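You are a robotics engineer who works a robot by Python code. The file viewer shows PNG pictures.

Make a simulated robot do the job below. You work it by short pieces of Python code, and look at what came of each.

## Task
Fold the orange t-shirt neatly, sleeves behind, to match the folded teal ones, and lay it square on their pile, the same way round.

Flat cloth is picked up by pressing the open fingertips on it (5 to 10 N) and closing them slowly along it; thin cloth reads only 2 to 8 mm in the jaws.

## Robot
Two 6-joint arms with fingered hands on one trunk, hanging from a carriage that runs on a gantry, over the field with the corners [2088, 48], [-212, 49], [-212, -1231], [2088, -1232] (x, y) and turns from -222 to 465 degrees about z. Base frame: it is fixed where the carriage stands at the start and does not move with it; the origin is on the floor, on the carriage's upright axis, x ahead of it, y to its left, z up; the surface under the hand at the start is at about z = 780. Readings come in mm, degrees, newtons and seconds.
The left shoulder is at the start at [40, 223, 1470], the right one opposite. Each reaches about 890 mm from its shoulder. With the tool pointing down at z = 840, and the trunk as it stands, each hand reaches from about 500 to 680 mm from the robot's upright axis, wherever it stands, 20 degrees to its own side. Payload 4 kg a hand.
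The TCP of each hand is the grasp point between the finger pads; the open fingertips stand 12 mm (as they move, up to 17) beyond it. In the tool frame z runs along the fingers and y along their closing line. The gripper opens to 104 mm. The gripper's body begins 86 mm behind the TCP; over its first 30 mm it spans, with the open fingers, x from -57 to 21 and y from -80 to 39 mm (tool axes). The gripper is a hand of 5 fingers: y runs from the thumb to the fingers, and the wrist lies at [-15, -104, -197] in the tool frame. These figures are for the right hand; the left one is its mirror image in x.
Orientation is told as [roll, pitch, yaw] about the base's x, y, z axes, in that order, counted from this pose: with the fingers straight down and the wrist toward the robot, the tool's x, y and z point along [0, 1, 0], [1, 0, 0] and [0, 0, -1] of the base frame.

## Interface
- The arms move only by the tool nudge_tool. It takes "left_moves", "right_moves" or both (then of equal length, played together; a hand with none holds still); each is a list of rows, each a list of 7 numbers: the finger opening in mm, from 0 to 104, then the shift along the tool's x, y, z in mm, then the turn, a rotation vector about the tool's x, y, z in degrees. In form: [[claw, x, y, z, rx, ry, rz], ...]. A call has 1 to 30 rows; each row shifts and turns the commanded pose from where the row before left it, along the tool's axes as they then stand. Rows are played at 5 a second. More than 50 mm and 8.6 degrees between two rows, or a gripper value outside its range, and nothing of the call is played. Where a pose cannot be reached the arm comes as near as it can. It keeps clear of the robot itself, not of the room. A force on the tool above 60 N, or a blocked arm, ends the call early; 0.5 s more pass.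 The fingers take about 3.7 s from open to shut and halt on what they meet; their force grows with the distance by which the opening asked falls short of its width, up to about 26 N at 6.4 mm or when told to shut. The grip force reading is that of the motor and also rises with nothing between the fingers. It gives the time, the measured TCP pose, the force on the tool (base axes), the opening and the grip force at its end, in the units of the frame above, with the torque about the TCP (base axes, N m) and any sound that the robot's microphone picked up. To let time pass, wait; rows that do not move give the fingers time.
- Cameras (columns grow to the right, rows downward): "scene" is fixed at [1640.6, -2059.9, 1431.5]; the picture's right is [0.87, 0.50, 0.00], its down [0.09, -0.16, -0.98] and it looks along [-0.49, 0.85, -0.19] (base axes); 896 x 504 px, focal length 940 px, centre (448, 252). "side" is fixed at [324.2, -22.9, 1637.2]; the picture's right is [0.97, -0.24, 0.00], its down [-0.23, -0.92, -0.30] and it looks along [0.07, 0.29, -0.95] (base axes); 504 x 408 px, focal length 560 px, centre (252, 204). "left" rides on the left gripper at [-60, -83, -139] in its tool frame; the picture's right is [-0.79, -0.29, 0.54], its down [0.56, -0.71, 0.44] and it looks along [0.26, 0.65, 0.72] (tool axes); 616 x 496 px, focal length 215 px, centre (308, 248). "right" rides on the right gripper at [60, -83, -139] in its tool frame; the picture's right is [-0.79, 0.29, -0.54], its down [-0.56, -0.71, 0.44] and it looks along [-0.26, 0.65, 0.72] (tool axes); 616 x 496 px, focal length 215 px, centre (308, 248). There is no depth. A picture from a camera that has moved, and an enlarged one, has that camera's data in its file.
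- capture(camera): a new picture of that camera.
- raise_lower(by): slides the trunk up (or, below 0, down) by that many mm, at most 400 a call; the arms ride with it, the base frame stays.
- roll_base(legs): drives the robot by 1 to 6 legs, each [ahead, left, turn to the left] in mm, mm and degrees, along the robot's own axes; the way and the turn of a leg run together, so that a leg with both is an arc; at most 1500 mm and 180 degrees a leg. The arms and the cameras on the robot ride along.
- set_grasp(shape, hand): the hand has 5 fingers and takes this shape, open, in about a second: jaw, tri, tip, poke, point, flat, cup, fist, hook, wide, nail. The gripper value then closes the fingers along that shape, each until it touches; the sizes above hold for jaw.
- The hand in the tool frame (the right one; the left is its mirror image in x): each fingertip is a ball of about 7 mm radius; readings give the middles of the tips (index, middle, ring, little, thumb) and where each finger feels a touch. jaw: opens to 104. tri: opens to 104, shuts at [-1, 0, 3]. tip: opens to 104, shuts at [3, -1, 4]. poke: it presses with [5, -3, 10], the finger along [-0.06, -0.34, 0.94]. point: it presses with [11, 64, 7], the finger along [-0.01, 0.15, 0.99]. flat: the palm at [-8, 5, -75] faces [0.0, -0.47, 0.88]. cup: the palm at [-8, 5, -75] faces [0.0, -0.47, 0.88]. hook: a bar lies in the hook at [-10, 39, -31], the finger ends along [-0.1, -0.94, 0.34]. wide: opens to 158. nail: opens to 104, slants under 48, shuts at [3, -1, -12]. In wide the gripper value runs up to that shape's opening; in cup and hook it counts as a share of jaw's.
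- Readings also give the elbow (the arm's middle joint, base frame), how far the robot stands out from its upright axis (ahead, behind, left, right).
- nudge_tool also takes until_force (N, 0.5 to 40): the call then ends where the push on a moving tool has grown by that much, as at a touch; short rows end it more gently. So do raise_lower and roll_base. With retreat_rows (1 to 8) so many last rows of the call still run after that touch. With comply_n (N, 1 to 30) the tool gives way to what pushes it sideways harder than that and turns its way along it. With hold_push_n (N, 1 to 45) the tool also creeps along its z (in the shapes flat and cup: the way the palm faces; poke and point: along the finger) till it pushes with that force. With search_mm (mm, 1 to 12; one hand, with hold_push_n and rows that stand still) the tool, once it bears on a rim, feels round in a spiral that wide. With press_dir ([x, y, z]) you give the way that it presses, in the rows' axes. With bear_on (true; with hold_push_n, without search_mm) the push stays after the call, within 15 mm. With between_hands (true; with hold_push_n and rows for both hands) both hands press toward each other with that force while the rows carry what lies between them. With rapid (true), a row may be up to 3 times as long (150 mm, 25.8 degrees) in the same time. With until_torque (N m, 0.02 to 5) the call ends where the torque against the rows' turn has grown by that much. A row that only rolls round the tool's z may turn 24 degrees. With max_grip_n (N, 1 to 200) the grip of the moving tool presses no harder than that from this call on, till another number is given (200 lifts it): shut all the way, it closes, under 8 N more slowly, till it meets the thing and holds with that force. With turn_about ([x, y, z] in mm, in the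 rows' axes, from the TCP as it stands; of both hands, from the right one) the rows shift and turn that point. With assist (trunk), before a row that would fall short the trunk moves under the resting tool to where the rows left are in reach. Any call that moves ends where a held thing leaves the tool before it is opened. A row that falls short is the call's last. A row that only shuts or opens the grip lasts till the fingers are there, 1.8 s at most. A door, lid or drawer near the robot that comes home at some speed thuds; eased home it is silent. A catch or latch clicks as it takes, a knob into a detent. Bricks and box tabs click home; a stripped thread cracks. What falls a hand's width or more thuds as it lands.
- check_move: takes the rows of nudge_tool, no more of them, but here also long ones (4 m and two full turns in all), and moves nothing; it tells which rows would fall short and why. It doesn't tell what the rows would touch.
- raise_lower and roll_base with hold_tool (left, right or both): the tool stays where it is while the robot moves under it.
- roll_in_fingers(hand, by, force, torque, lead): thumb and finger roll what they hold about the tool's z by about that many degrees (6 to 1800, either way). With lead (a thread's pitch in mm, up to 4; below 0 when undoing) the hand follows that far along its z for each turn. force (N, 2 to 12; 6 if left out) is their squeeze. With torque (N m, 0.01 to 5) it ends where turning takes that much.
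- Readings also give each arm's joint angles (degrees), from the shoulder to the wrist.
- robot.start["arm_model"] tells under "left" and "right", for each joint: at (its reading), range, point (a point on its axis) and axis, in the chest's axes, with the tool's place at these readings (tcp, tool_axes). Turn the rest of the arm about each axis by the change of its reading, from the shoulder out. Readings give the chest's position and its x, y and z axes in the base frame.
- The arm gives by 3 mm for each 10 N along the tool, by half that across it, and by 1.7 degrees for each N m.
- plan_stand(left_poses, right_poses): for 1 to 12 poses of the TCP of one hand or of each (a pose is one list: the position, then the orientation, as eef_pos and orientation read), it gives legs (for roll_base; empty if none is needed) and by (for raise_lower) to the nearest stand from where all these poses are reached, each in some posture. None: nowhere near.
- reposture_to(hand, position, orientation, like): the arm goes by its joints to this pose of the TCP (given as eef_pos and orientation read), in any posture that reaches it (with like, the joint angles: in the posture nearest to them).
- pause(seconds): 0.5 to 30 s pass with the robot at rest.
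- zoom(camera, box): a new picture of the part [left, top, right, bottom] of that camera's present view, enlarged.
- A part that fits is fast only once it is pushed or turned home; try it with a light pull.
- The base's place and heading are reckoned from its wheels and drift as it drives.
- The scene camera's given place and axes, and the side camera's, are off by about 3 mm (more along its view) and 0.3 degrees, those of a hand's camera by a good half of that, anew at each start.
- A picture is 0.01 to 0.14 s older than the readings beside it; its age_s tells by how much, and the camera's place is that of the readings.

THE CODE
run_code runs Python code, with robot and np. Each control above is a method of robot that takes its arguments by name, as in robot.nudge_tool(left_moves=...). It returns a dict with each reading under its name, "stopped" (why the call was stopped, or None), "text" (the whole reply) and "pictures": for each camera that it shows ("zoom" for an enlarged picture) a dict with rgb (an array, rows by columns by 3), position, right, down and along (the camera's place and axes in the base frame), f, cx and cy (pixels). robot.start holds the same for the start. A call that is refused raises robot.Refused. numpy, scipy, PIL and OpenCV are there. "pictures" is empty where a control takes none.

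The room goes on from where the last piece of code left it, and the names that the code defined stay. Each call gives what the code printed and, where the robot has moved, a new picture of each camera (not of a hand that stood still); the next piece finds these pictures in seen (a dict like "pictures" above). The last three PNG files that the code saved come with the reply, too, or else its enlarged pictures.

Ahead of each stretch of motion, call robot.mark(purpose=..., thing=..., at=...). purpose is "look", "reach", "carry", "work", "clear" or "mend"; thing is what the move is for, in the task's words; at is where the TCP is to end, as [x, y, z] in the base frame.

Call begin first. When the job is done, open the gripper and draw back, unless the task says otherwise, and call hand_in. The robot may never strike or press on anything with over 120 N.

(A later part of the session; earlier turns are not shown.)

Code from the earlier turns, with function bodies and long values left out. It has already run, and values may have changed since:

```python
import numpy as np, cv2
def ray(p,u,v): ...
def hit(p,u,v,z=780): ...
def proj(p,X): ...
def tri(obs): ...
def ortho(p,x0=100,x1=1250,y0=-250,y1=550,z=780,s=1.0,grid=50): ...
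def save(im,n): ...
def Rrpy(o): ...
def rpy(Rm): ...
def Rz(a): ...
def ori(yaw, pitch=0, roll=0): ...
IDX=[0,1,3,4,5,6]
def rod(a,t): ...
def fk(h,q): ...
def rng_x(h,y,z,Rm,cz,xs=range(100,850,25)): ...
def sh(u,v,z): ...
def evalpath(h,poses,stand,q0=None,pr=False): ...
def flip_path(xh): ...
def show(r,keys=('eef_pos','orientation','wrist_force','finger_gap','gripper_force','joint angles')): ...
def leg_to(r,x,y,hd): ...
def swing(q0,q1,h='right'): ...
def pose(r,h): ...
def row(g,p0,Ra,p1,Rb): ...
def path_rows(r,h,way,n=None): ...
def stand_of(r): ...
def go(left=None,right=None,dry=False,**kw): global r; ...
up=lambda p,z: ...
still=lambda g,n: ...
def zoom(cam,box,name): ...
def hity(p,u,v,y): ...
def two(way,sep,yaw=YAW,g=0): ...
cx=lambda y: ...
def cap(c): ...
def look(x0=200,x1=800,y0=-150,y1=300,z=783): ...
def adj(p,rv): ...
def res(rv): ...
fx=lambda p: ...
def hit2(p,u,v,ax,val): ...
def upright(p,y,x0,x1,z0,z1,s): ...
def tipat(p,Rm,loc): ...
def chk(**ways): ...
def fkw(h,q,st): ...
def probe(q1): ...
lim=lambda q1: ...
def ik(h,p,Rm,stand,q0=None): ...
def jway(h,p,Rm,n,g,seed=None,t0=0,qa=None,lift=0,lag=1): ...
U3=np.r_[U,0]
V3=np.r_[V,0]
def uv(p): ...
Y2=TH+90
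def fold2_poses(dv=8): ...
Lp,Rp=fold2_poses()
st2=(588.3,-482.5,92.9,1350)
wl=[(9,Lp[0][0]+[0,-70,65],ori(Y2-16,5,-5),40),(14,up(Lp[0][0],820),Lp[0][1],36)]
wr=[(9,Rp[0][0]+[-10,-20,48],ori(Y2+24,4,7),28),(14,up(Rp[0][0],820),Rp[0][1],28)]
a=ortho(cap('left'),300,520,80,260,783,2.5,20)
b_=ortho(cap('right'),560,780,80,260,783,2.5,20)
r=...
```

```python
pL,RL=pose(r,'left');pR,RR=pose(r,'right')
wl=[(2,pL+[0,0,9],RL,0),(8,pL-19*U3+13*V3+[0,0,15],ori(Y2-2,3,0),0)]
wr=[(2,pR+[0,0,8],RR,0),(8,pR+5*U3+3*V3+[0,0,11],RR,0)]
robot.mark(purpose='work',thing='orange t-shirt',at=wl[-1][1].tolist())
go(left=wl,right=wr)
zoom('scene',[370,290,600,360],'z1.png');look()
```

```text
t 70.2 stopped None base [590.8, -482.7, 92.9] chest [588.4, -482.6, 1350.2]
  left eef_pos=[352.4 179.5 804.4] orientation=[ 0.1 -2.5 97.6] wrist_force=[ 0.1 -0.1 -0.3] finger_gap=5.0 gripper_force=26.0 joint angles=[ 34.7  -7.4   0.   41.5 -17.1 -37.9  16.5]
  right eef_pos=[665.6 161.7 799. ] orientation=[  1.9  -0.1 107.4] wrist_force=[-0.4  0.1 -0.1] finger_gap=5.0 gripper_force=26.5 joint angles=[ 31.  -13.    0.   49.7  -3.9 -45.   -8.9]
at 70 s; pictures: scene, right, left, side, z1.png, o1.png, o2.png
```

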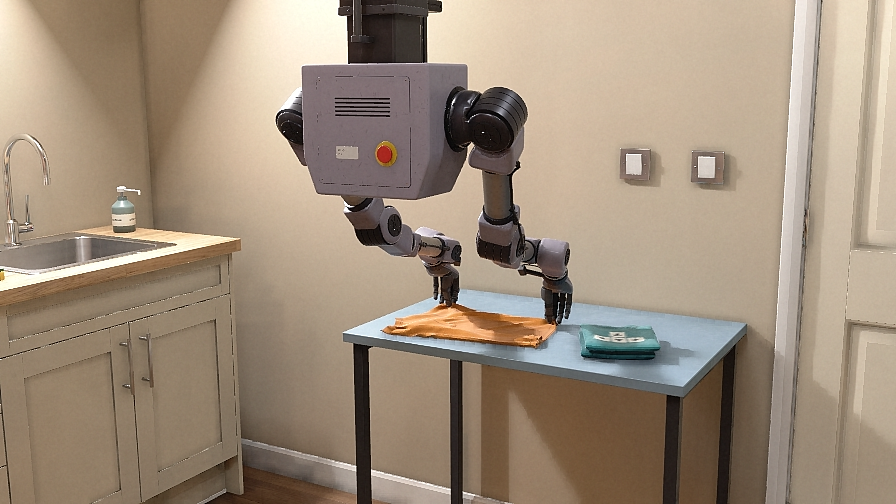

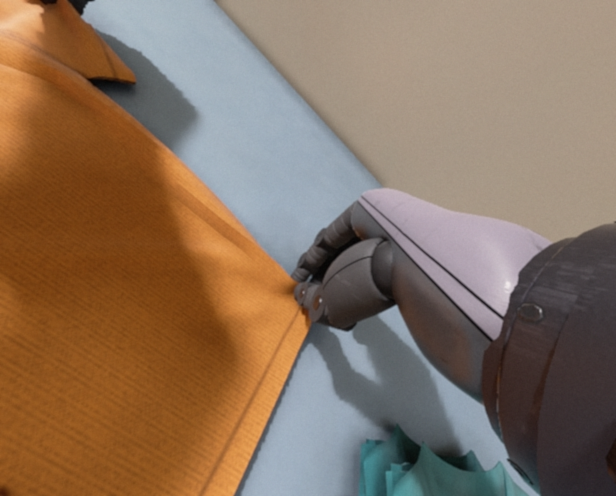

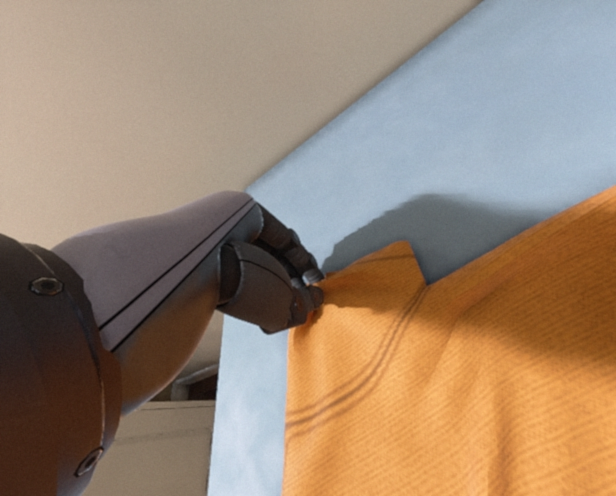

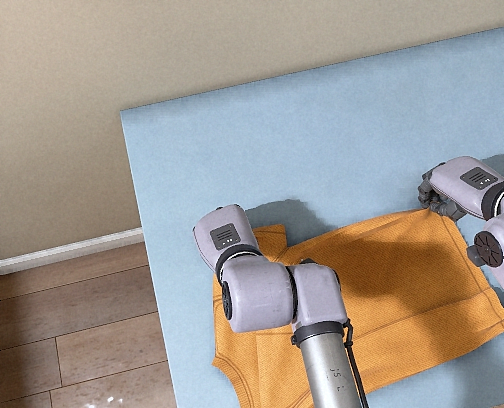

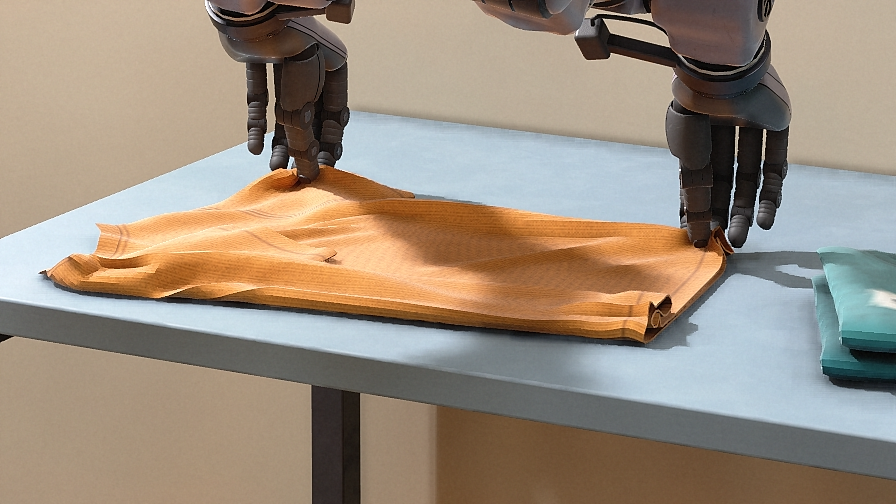

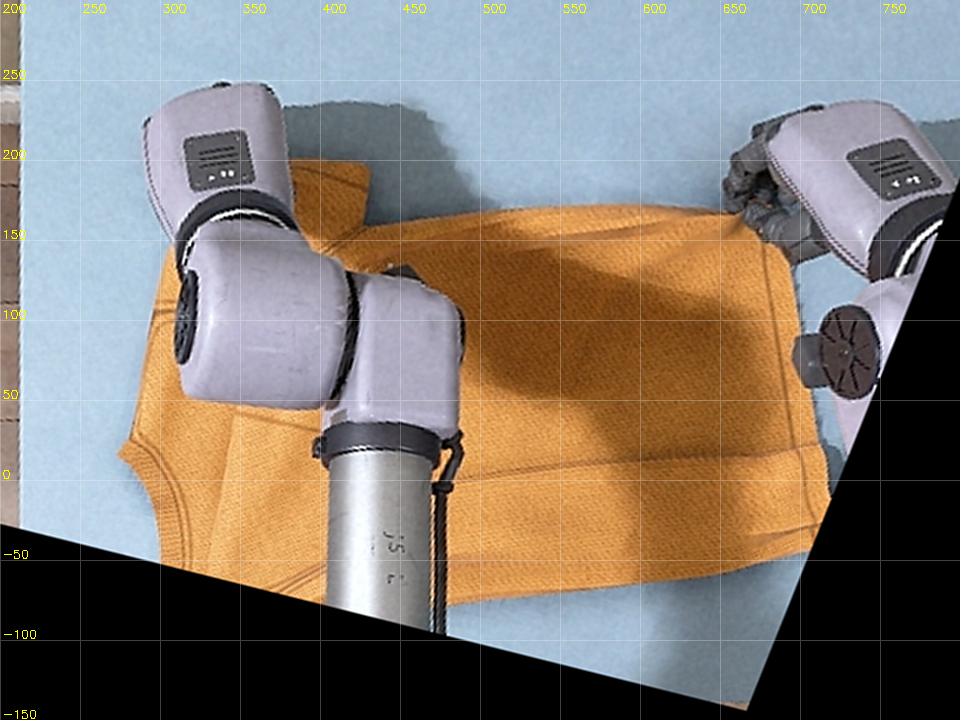

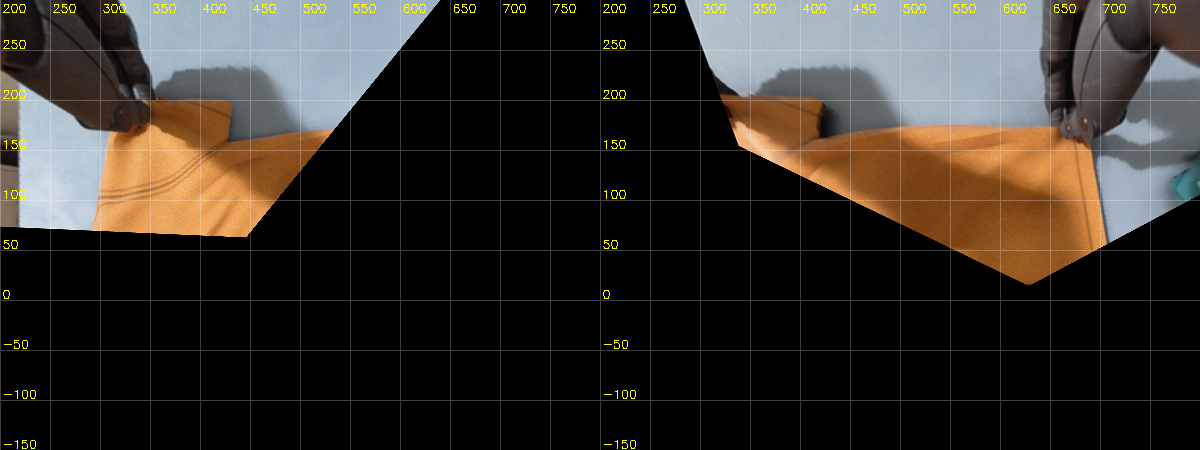

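```python
TH=9.7;U=np.array([np.cos(np.radians(TH)),np.sin(np.radians(TH))]);V=np.array([-U[1],U[0]]);U3=np.r_[U,0];V3=np.r_[V,0];O=np.array([282,-37.]);Y2=TH+90
pL,RL=pose(r,'left');pR,RR=pose(r,'right');uL=uv(pL)[0];uR=uv(pR)[0];print(uv(pL),uv(pR))
wl=[(5,sh(uL,172,850),ori(Y2-5,5,-2),0),(10,sh(uL,118,879),ori(Y2-11,11,-5),0),(15,sh(uL,60,870),ori(Y2-16,18,-6),0),(19,sh(uL,24,842),ori(Y2-18,23,-6),0),(22,sh(uL,10,816),ori(Y2-18,26,-6),0)]
wr=[(5,sh(uR,122,809),ori(Y2+11,5,4),0),(10,sh(uR,106,815),ori(Y2+15,11,6),0),(15,sh(uR,90,813),ori(Y2+16,18,6),0),(19,sh(uR,80,807),ori(Y2+16,23,6),0),(22,sh(uR,76,802),ori(Y2+16,26,6),0)]
go(left=wl,right=wr,dry=True)
robot.mark(purpose='work',thing='orange t-shirt',at=wl[-1][1].tolist())
go(left=wl,right=wr)
zoom('scene',[370,290,600,360],'z1.png');look()
```

```text
[105.9 201.5] [411.6 131.2]
left max step 13.4 1.9 (np.float64(3.1), 32, 6)
right max step 3.7 1.5 (np.float64(2.3), 35, 2)
CHECK: every row is in reach
left fingertips at the last pose, as now bent (base frame): [[392.0, 1.0, 818.0], [376.0, 1.0, 816.0], [360.0, 0.0, 815.0], [340.0, 0.0, 825.0], [384.0, -11.0, 815.0]]
right fingertips at the last pose, as now bent (base frame): [[665.0, 113.0, 803.0], [679.0, 120.0, 802.0], [696.0, 124.0, 801.0], [715.0, 129.0, 811.0], [676.0, 107.0, 802.0]]
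t 75.2 stopped None base [590.8, -482.7, 92.9] chest [588.5, -482.5, 1350.3]
  left eef_pos=[384.9  -9.6 815. ] orientation=[ -5.9 -26.   81.5] wrist_force=[-0.3  0.2 -0.4] finger_gap=3.5 gripper_force=25.6 joint angles=[-10.7  -4.9   0.  100.5  26.3 -31.6 -29.4]
  right eef_pos=[675.3 107.2 802. ] orientation=[  6.2 -25.6 115.7] wrist_force=[0.7 0.  0.7] finger_gap=4.8 gripper_force=25.9 joint angles=[  9.7  -6.4   0.   77.8  37.3 -35.8 -44.5]
at 76 s; pictures: scene, right, left, side, z1.png, o1.png, o2.png
```

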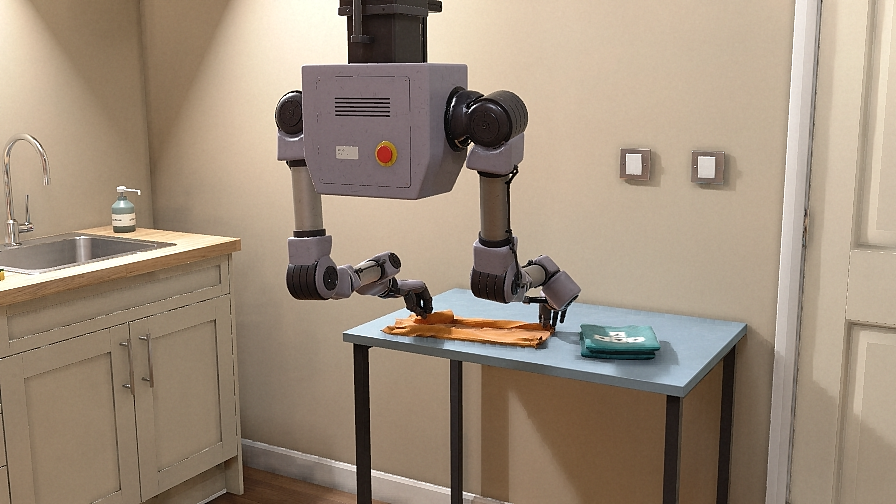

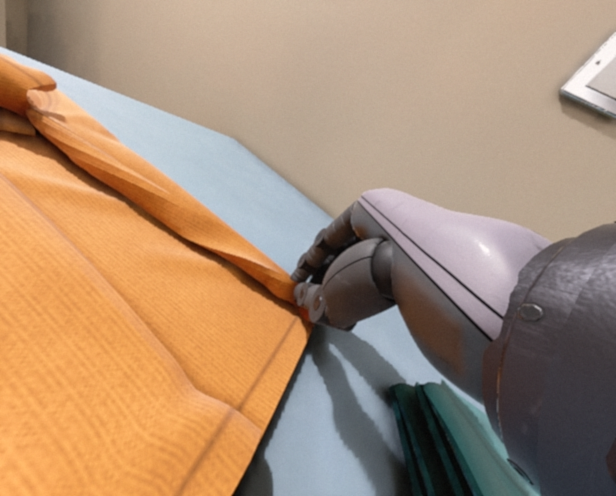

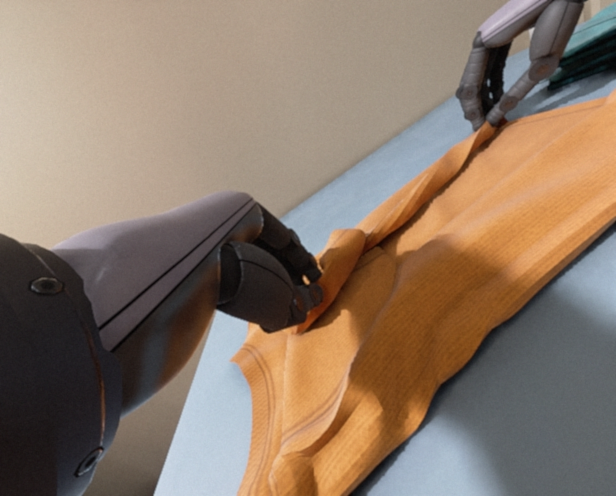

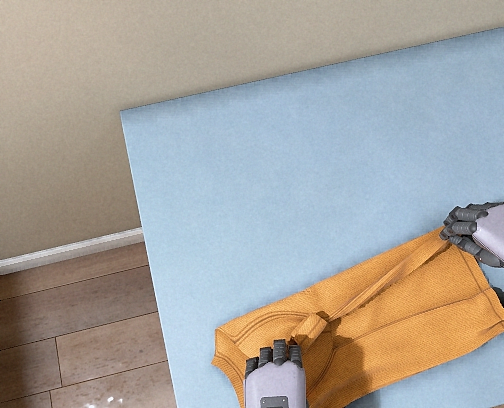

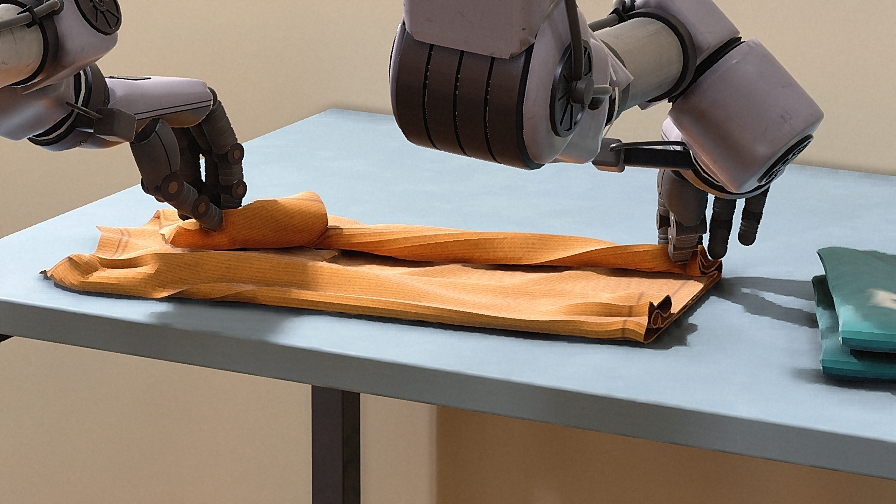

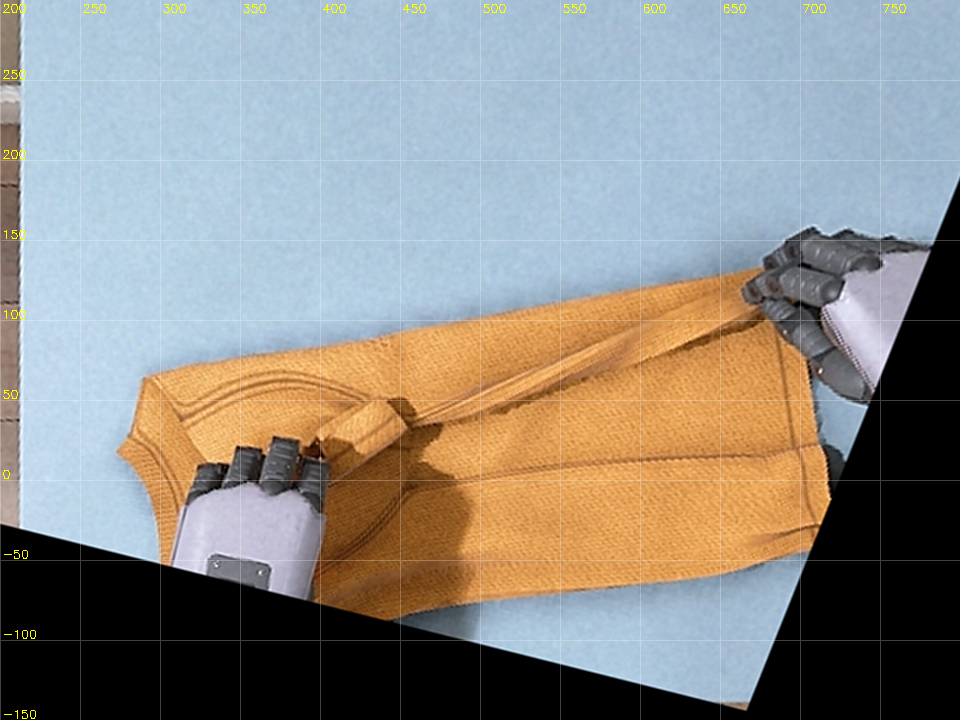

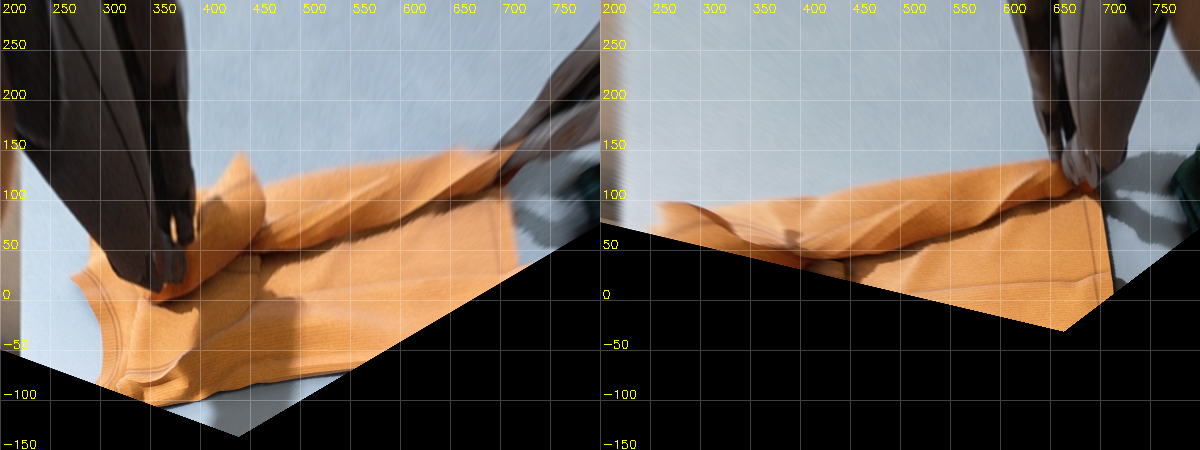

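```python
pL,RL=pose(r,'left');pR,RR=pose(r,'right')
fl=lambda g:(0,7+g/2,4)
fL=pL+RL@np.array(fl(4));fR=pR+RR@np.array(fl(4));print(fL,fR)
def fw(t,f,dv,dz,Rm,g): return (t,tipat(f+V3*dv+[0,0,dz],Rm,fl(max(g,4))),Rm,g)
wl=[fw(3,fL,-9,-2,ori(Y2-18,27,-6),0),fw(5,fL,-11,-2,ori(Y2-18,24,-6),14),fw(10,fL,-20,0,ori(Y2-20,14,-6),36)]
wr=[fw(3,fR,-11,0,ori(Y2+16,27,6),0),fw(5,fR,-13,0,ori(Y2+16,24,6),14),fw(10,fR,-22,2,ori(Y2+19,14,6),32)]
go(left=wl,right=wr,dry=True)
robot.mark(purpose='work',thing='orange t-shirt',at=wl[-1][1].tolist())
go(left=wl,right=wr)
zoom('scene',[370,290,600,360],'z1.png');look()
```

```text
[386.8   0.1 815.4] [670.6 115.9 802.3]
left max step 4.3 2.0 (np.float64(4.7), 30, 3)
right max step 3.9 2.1 (np.float64(3.4), 35, 3)
CHECK: every row is in reach
left fingertips at the last pose, as now bent (base frame): [[393.0, -34.0, 813.0], [377.0, -34.0, 811.0], [360.0, -35.0, 812.0], [341.0, -32.0, 822.0], [386.0, -45.0, 813.0]]
right fingertips at the last pose, as now bent (base frame): [[676.0, 78.0, 802.0], [689.0, 87.0, 800.0], [706.0, 91.0, 801.0], [723.0, 99.0, 811.0], [687.0, 74.0, 803.0]]
t 78.7 stopped None base [590.8, -482.7, 92.8] chest [588.5, -482.6, 1350.2]
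  left eef_pos=[384.8 -43.8 813.3] orientation=[ -6.  -14.2  79.7] wrist_force=[-0.4 -0.2 -0.5] finger_gap=35.0 gripper_force=0.2 joint angles=[-11.5  -6.2   0.  105.6  16.6 -46.7 -22. ]
  right eef_pos=[686.   73.5 802.1] orientation=[  5.9 -14.1 118.3] wrist_force=[ 0.4 -0.2  0.3] finger_gap=32.2 gripper_force=0.0 joint angles=[  8.3  -7.7   0.   83.6  24.  -49.4 -34.7]
at 80 s; pictures: scene, right, left, side, z1.png, o1.png, o2.png
```

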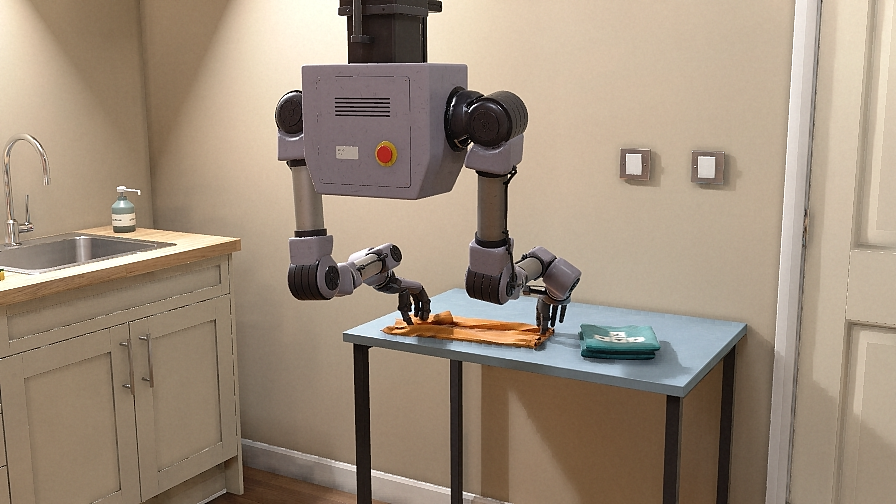

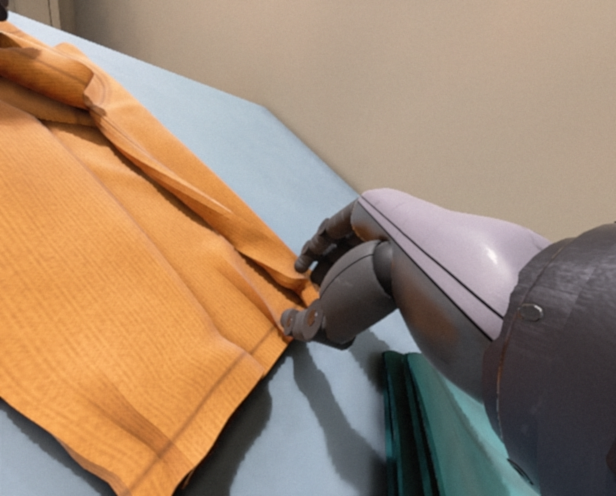

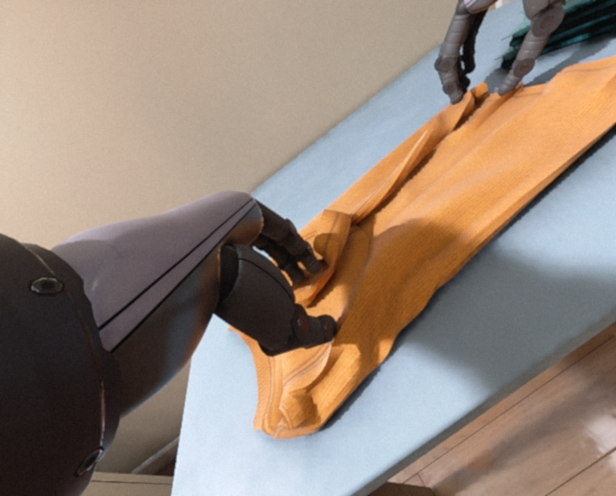

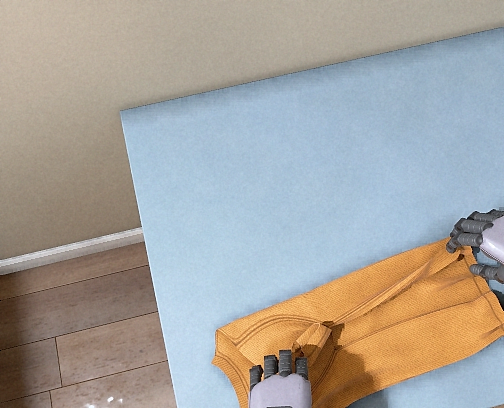

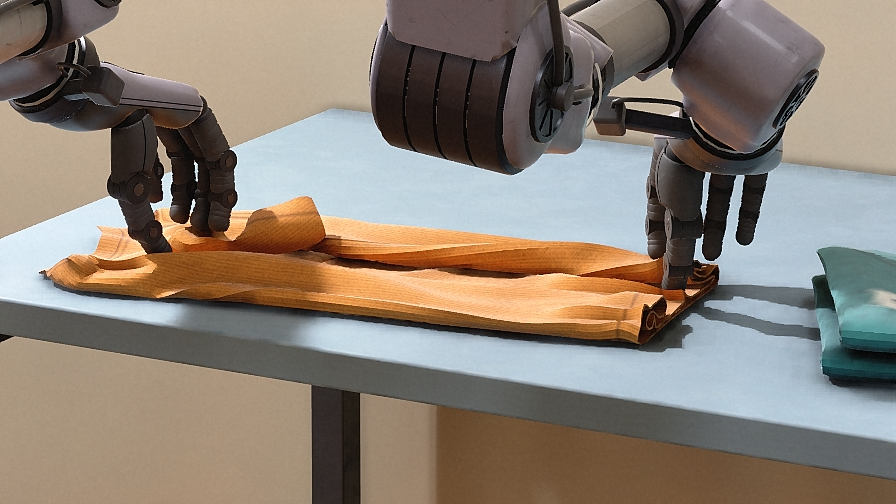

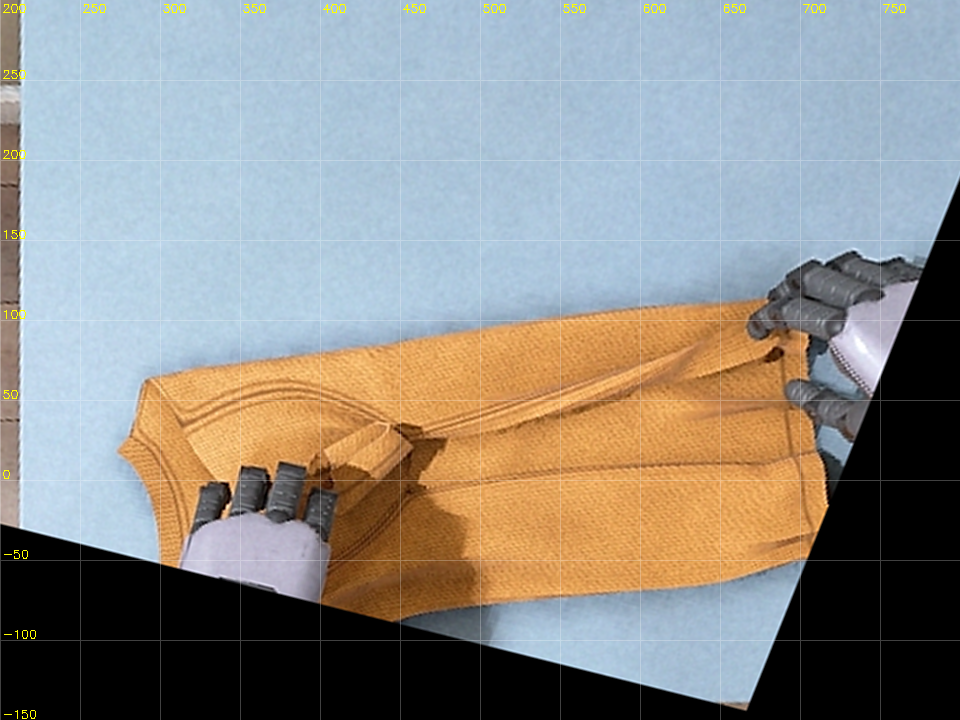

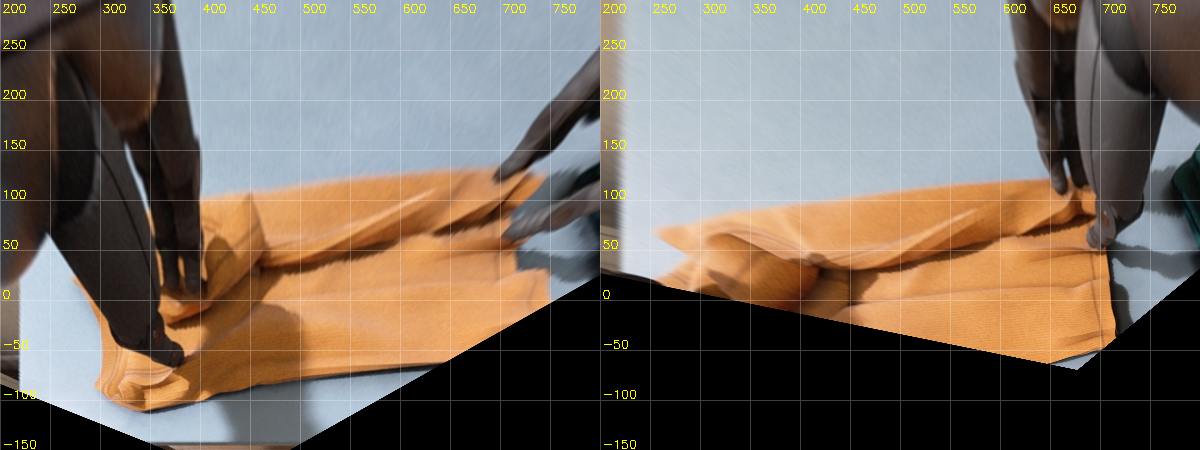

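```python
zoom('left',[260,185,400,325],'z1.png');zoom('scene',[395,300,475,345],'z2.png');zoom('left',[400,60,540,170],'z3.png')
```

```text
at 83 s; pictures: z1.png, z2.png, z3.png
```

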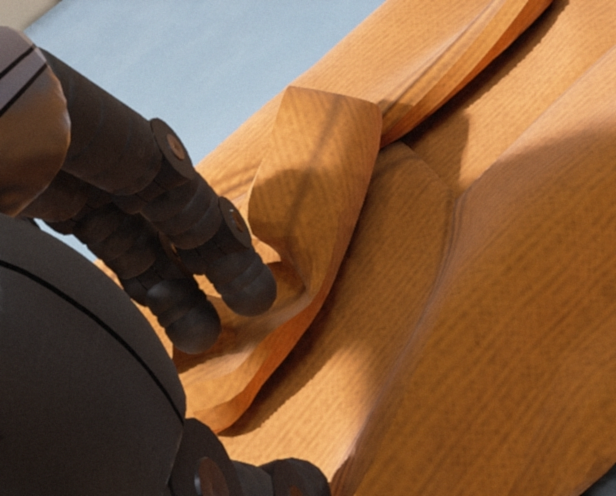

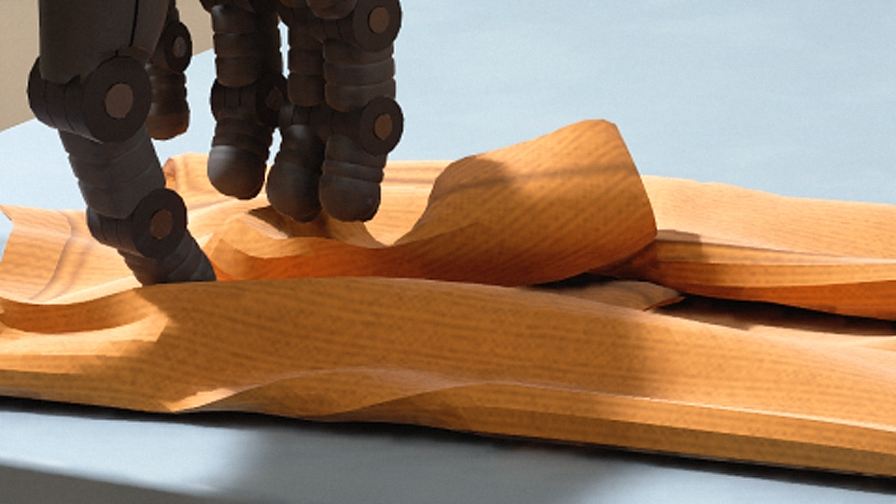

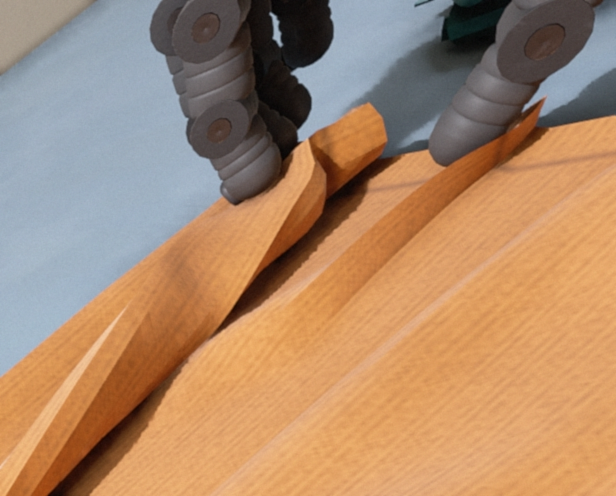

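```python
zoom('right',[230,230,350,340],'z1.png');zoom('scene',[500,312,570,352],'z2.png');zoom('side',[260,290,360,380],'z3.png')
```

```text
at 85 s; pictures: z1.png, z2.png, z3.png
```

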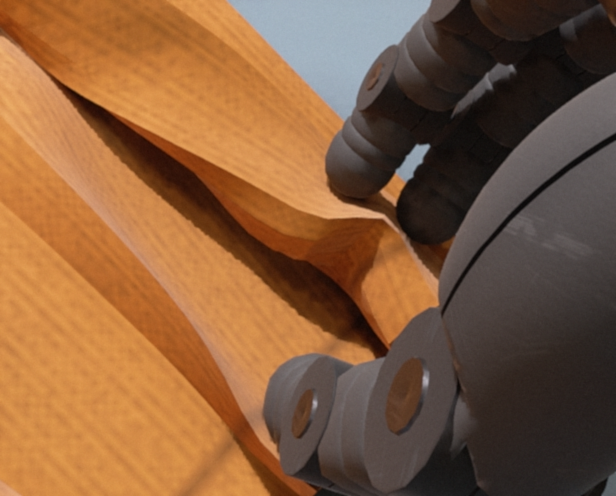

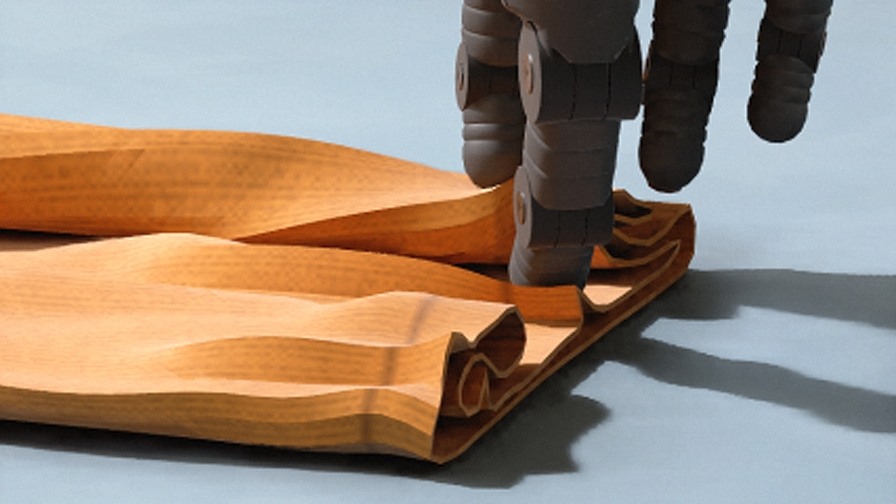

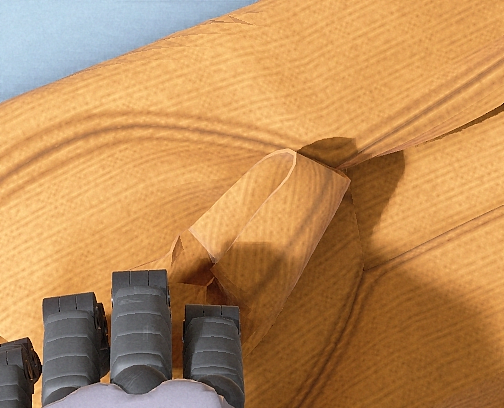

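```python
pL,RL=pose(r,'left');pR,RR=pose(r,'right')
fL=pL+RL@np.array(fl(35));print(fL)
dS=np.array([0.40,-0.92,0])
def fw(t,f,d,dz,Rm,g): return (t,tipat(f+dS*d+[0,0,dz],Rm,fl(max(g,4))),Rm,g)
wl=[fw(3,fL,4,0,ori(Y2-24,3,-6),36),fw(9,fL,26,1,ori(Y2-27,1,-6),36),fw(13,fL,40,8,ori(Y2-28,1,-6),36),fw(17,fL,40,55,ori(Y2-30,6,-8),40)]
wr=[(3,pR+[0,0,12],ori(Y2+19,11,6),32),(9,pR+[18,0,60],ori(Y2+22,10,7),36),(17,pR+[25,-10,75],ori(Y2+22,10,7),40)]
go(left=wl,right=wr,dry=True)
robot.mark(purpose='work',thing='orange t-shirt',at=wl[-1][1].tolist())
go(left=wl,right=wr)
zoom('scene',[370,290,600,360],'z1.png');look()
```

```text
[389.6 -19.5 815.5]
left max step 15.3 4.0 (np.float64(2.5), 52, 6)
right max step 10.6 1.0 (np.float64(2.4), 51, 2)
CHECK: every row is in reach
left fingertips at the last pose, as now bent (base frame): [[412.0, -62.0, 872.0], [396.0, -54.0, 869.0], [378.0, -48.0, 871.0], [357.0, -40.0, 879.0], [387.0, -106.0, 866.0]]
right fingertips at the last pose, as now bent (base frame): [[692.0, 79.0, 878.0], [707.0, 89.0, 876.0], [722.0, 99.0, 878.0], [741.0, 109.0, 887.0], [723.0, 44.0, 870.0]]
t 91.6 stopped None base [590.8, -482.7, 92.9] chest [588.4, -482.5, 1350.2]
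  left eef_pos=[395.8 -82.  872.2] orientation=[-8.1 -6.  69.6] wrist_force=[-0.4  0.3  0. ] finger_gap=39.0 gripper_force=0.1 joint angles=[-10.9  -5.3   0.  119.6  19.3 -72.5 -23.5]
  right eef_pos=[710.8  64.  877.1] orientation=[  7.2 -10.1 122. ] wrist_force=[0.2 0.2 0.3] finger_gap=40.0 gripper_force=0.1 joint angles=[  9.5  -4.6   0.   97.5  24.  -68.7 -29. ]
at 92 s; pictures: scene, right, left, side, z1.png, o1.png, o2.png
```

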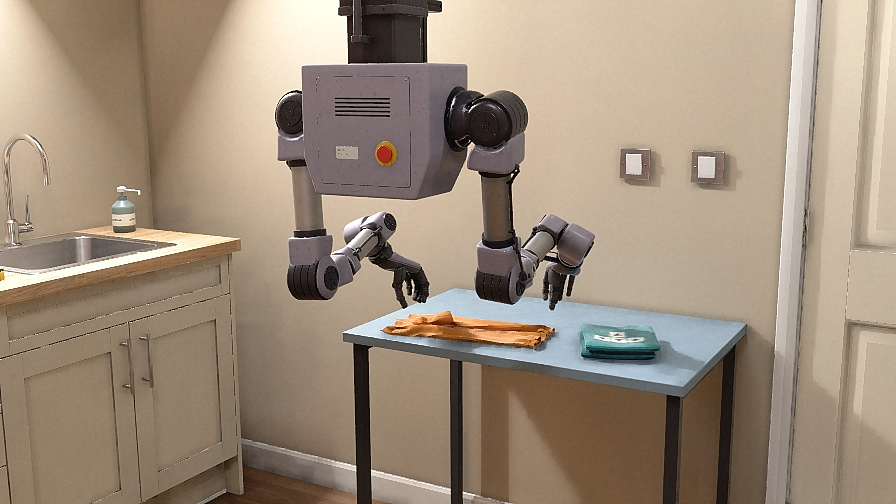

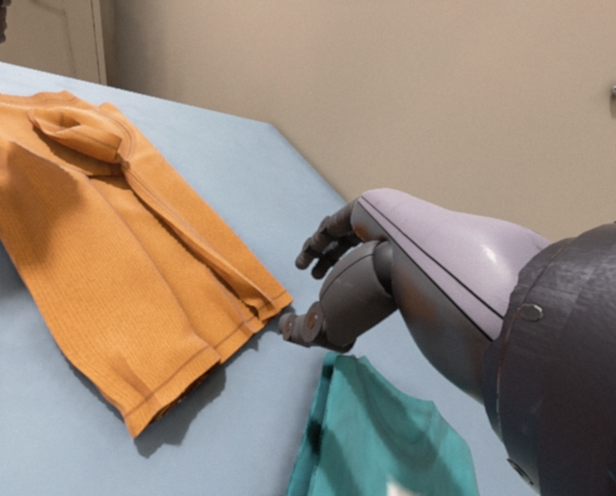

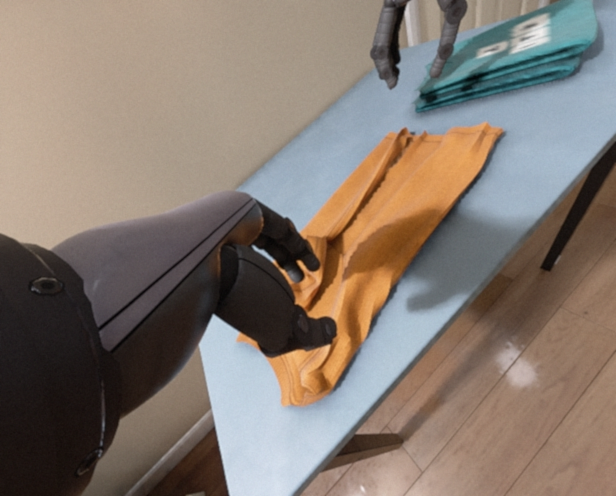

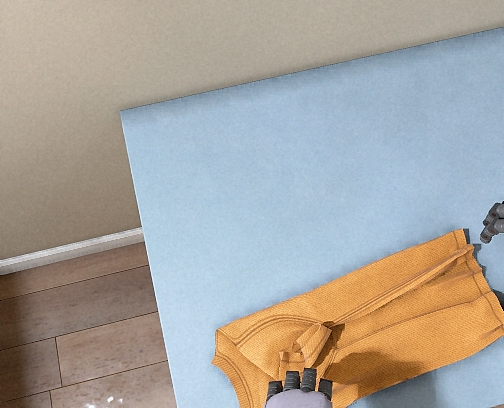

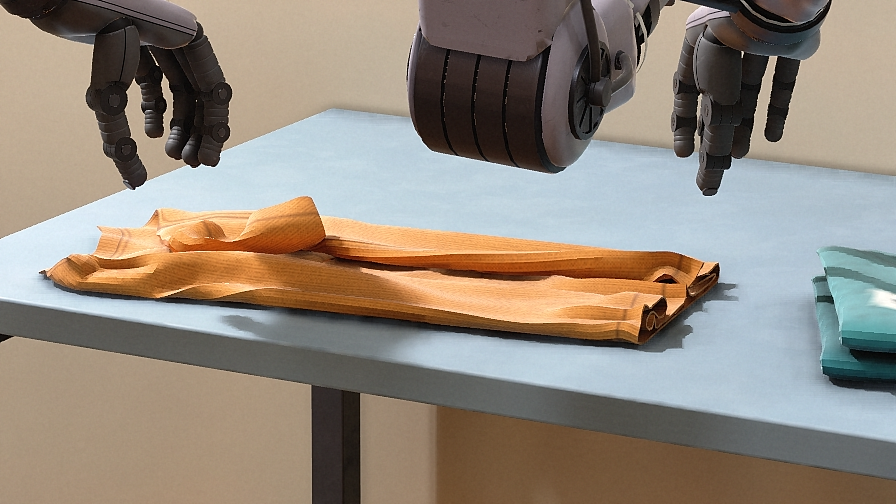

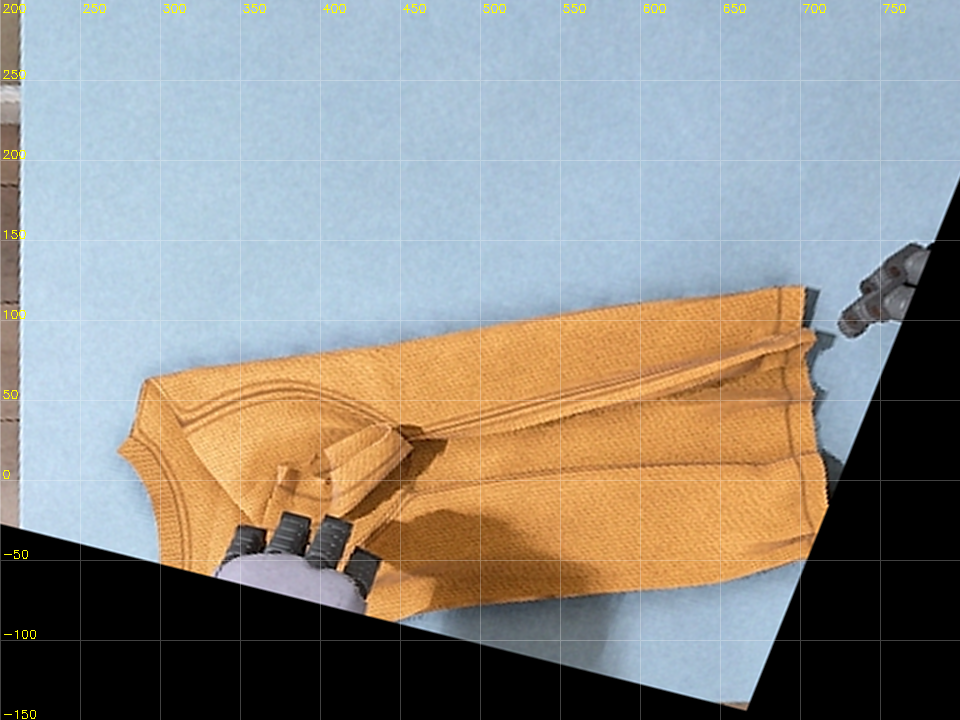

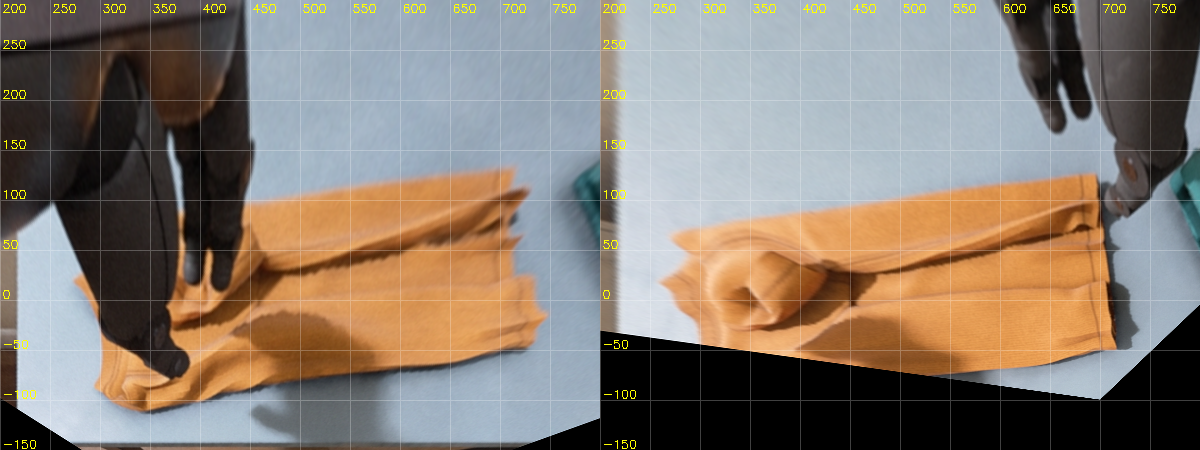

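```python
zA=zoom('scene',[400,300,470,340],'z1.png');zB=zoom('side',[262,300,352,380],'z2.png');zC=zoom('right',[10,85,150,200],'z3.png')
```

```text
at 92 s; pictures: z1.png, z2.png, z3.png
```

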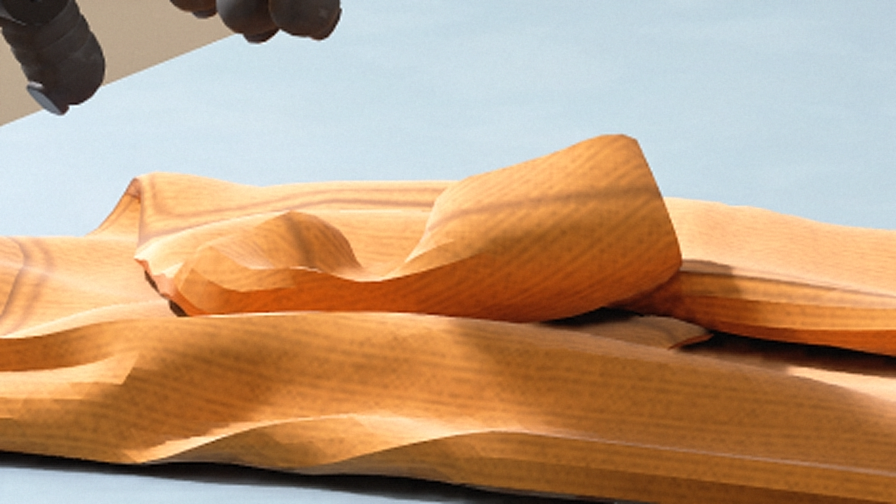

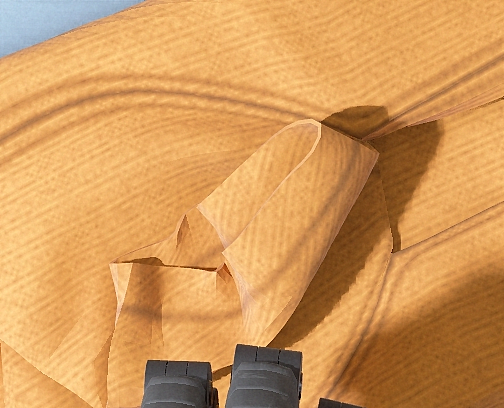

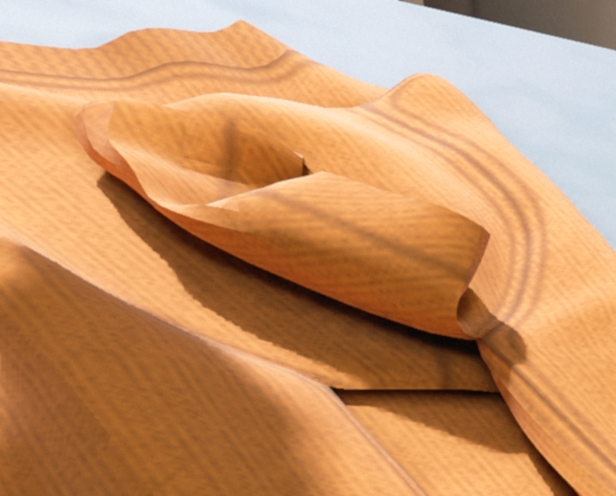

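```python
F={'low corner':[(zA,630,137),(zB,314,122),(zC,489,233)],'cuff mid':[(zA,450,180),(zB,222,250),(zC,322,172)],'top corner':[(zB,111,264),(zC,303,155)],
   'wall base end':[(zA,681,262),(zB,378,153),(zC,462,320)],'armpit':[(zB,368,138),(zC,482,340)],'roll start':[(zA,175,290),(zC,78,130)]}
for k,o in F.items():
    X,e=tri([(fx(p),u,v) for p,u,v in o]);print(k,X.round(1),uv(X),e)
st=stand_of(r);qL=np.array(r['left_joint angles'])[IDX]
for yw in (100,90,80,70):
  for pt,ro in ((0,-5),(10,-10),(20,-12),(30,-12)):
    print(yw,pt,ro,[round(ik('left',p,ori(yw,pt,ro),st,qL)[2],1) for p in ([418,12,815],[430,-10,840],[445,-42,812])],end=' | ')
  print()
```

```text
low corner [436.9  31.5 824.7] [164.3  41.4] [array([-2. ,  3.1]), array([ 1.6, -0.8]), array([ 0.4, -2.3])]
cuff mid [405.3   6.  817.5] [128.8  21.6] [array([-13.7,   2.6]), array([ 7. , -7.4]), array([ 0.1, -0.8])]
top corner [372.8   8.5 802.9] [97.2 29.6] [array([0.2, 1.4]), array([1.9, 0.2])]
wall base end [454.2  20.2 805.6] [179.4  27.3] [array([ -7.2, -11.3]), array([-0.6, -0.7]), array([ 2.4, 11.3])]
armpit [453.2  24.4 802.3] [179.1  31.7] [array([0.1, 1.4]), array([1.8, 0. ])]
roll start [364.4 -31.9 797.5] [82.  -8.9] [array([0.6, 2.4]), array([-1.2, -2.4])]
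100 0 -5 [np.float64(-7.8), np.float64(-12.0), np.float64(-12.0)] | 100 10 -10 [np.float64(-6.6), np.float64(-11.1), np.float64(-12.1)] | 100 20 -12 [np.float64(-5.9), np.float64(-10.4), np.float64(-12.4)] | 100 30 -12 [np.float64(-5.6), np.float64(-10.1), np.float64(-11.8)] | 
90 0 -5 [np.float64(-5.2), np.float64(-9.4), np.float64(-11.9)] | 90 10 -10 [np.float64(-2.7), np.float64(-6.7), np.float64(-9.1)] | 90 20 -12 [np.float64(-1.1), np.float64(-4.9), np.float64(-7.2)] | 90 30 -12 [np.float64(0.3), np.float64(-3.6), np.float64(-5.2)] | 
80 0 -5 [np.float64(-2.4), np.float64(-6.2), np.float64(-8.7)] | 80 10 -10 [np.float64(1.4), np.float64(-2.1), np.float64(-4.5)] | 80 20 -12 [np.float64(4.2), np.float64(1.0), np.float64(-1.3)] | 80 30 -12 [np.float64(6.6), np.float64(3.4), np.float64(1.6)] | 
70 0 -5 [np.float64(0.4), np.float64(-3.0), np.float64(-5.5)] | 70 10 -10 [np.float64(5.4), np.float64(2.4), np.float64(0.0)] | 70 20 -12 [np.float64(9.1), np.float64(6.5), np.float64(4.4)] | 70 30 -12 [np.float64(12.3), np.float64(9.9), np.float64(8.0)] |
at 92 s; pictures: none, as the robot has not moved
```

```python
c0=np.array([419,11,813.]);c1=sh(157,-17,809)
CP=[(c0+[0,0,35],ori(129,0,5)),(c0,ori(129,0,4)),(c0*0.55+c1*0.45+[0,0,20],ori(129,18,6)),(c1,ori(129,35,6)),(c1+[15,-15,50],ori(129,20,6))]
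out=[]
for hd in (60,70,80):
  for fw_ in (480,540,590):
    for lat in (60,90,120):
        d=Rz(hd)[:2,:2]@np.array([fw_,-lat]);s_=(c0[0]-d[0],c0[1]-d[1],hd,1350)
        out.append((evalpath('right',CP,s_,np.array([15,-5,80,25,-60,-45.])),np.round(s_)))
for o in sorted(out,key=lambda o:-o[0][0])[:12]:print(o)
```

```text
((np.float64(10.9), 68, 30), array([ 104., -502.,   70., 1350.]))
((np.float64(9.8), 74, 41), array([  46., -455.,   60., 1350.]))
((np.float64(8.7), 78, 29), array([  45., -397.,   60., 1350.]))
((np.float64(8.7), 57, 32), array([ 198., -549.,   80., 1350.]))
((np.float64(7.6), 66, 30), array([ 133., -513.,   70., 1350.]))
((np.float64(6.9), 72, 34), array([  72., -470.,   60., 1350.]))
((np.float64(6.4), 67, 30), array([ 122., -455.,   70., 1350.]))
((np.float64(5.3), 56, 32), array([ 228., -554.,   80., 1350.]))
((np.float64(5.0), 77, 28), array([  71., -412.,   60., 1350.]))
((np.float64(4.5), 65, 30), array([ 161., -523.,   70., 1350.]))
((np.float64(4.2), 77, 33), array([  75., -345.,   60., 1350.]))
((np.float64(3.9), 56, 33), array([ 207., -500.,   80., 1350.]))
at 92 s; pictures: none, as the robot has not moved
```

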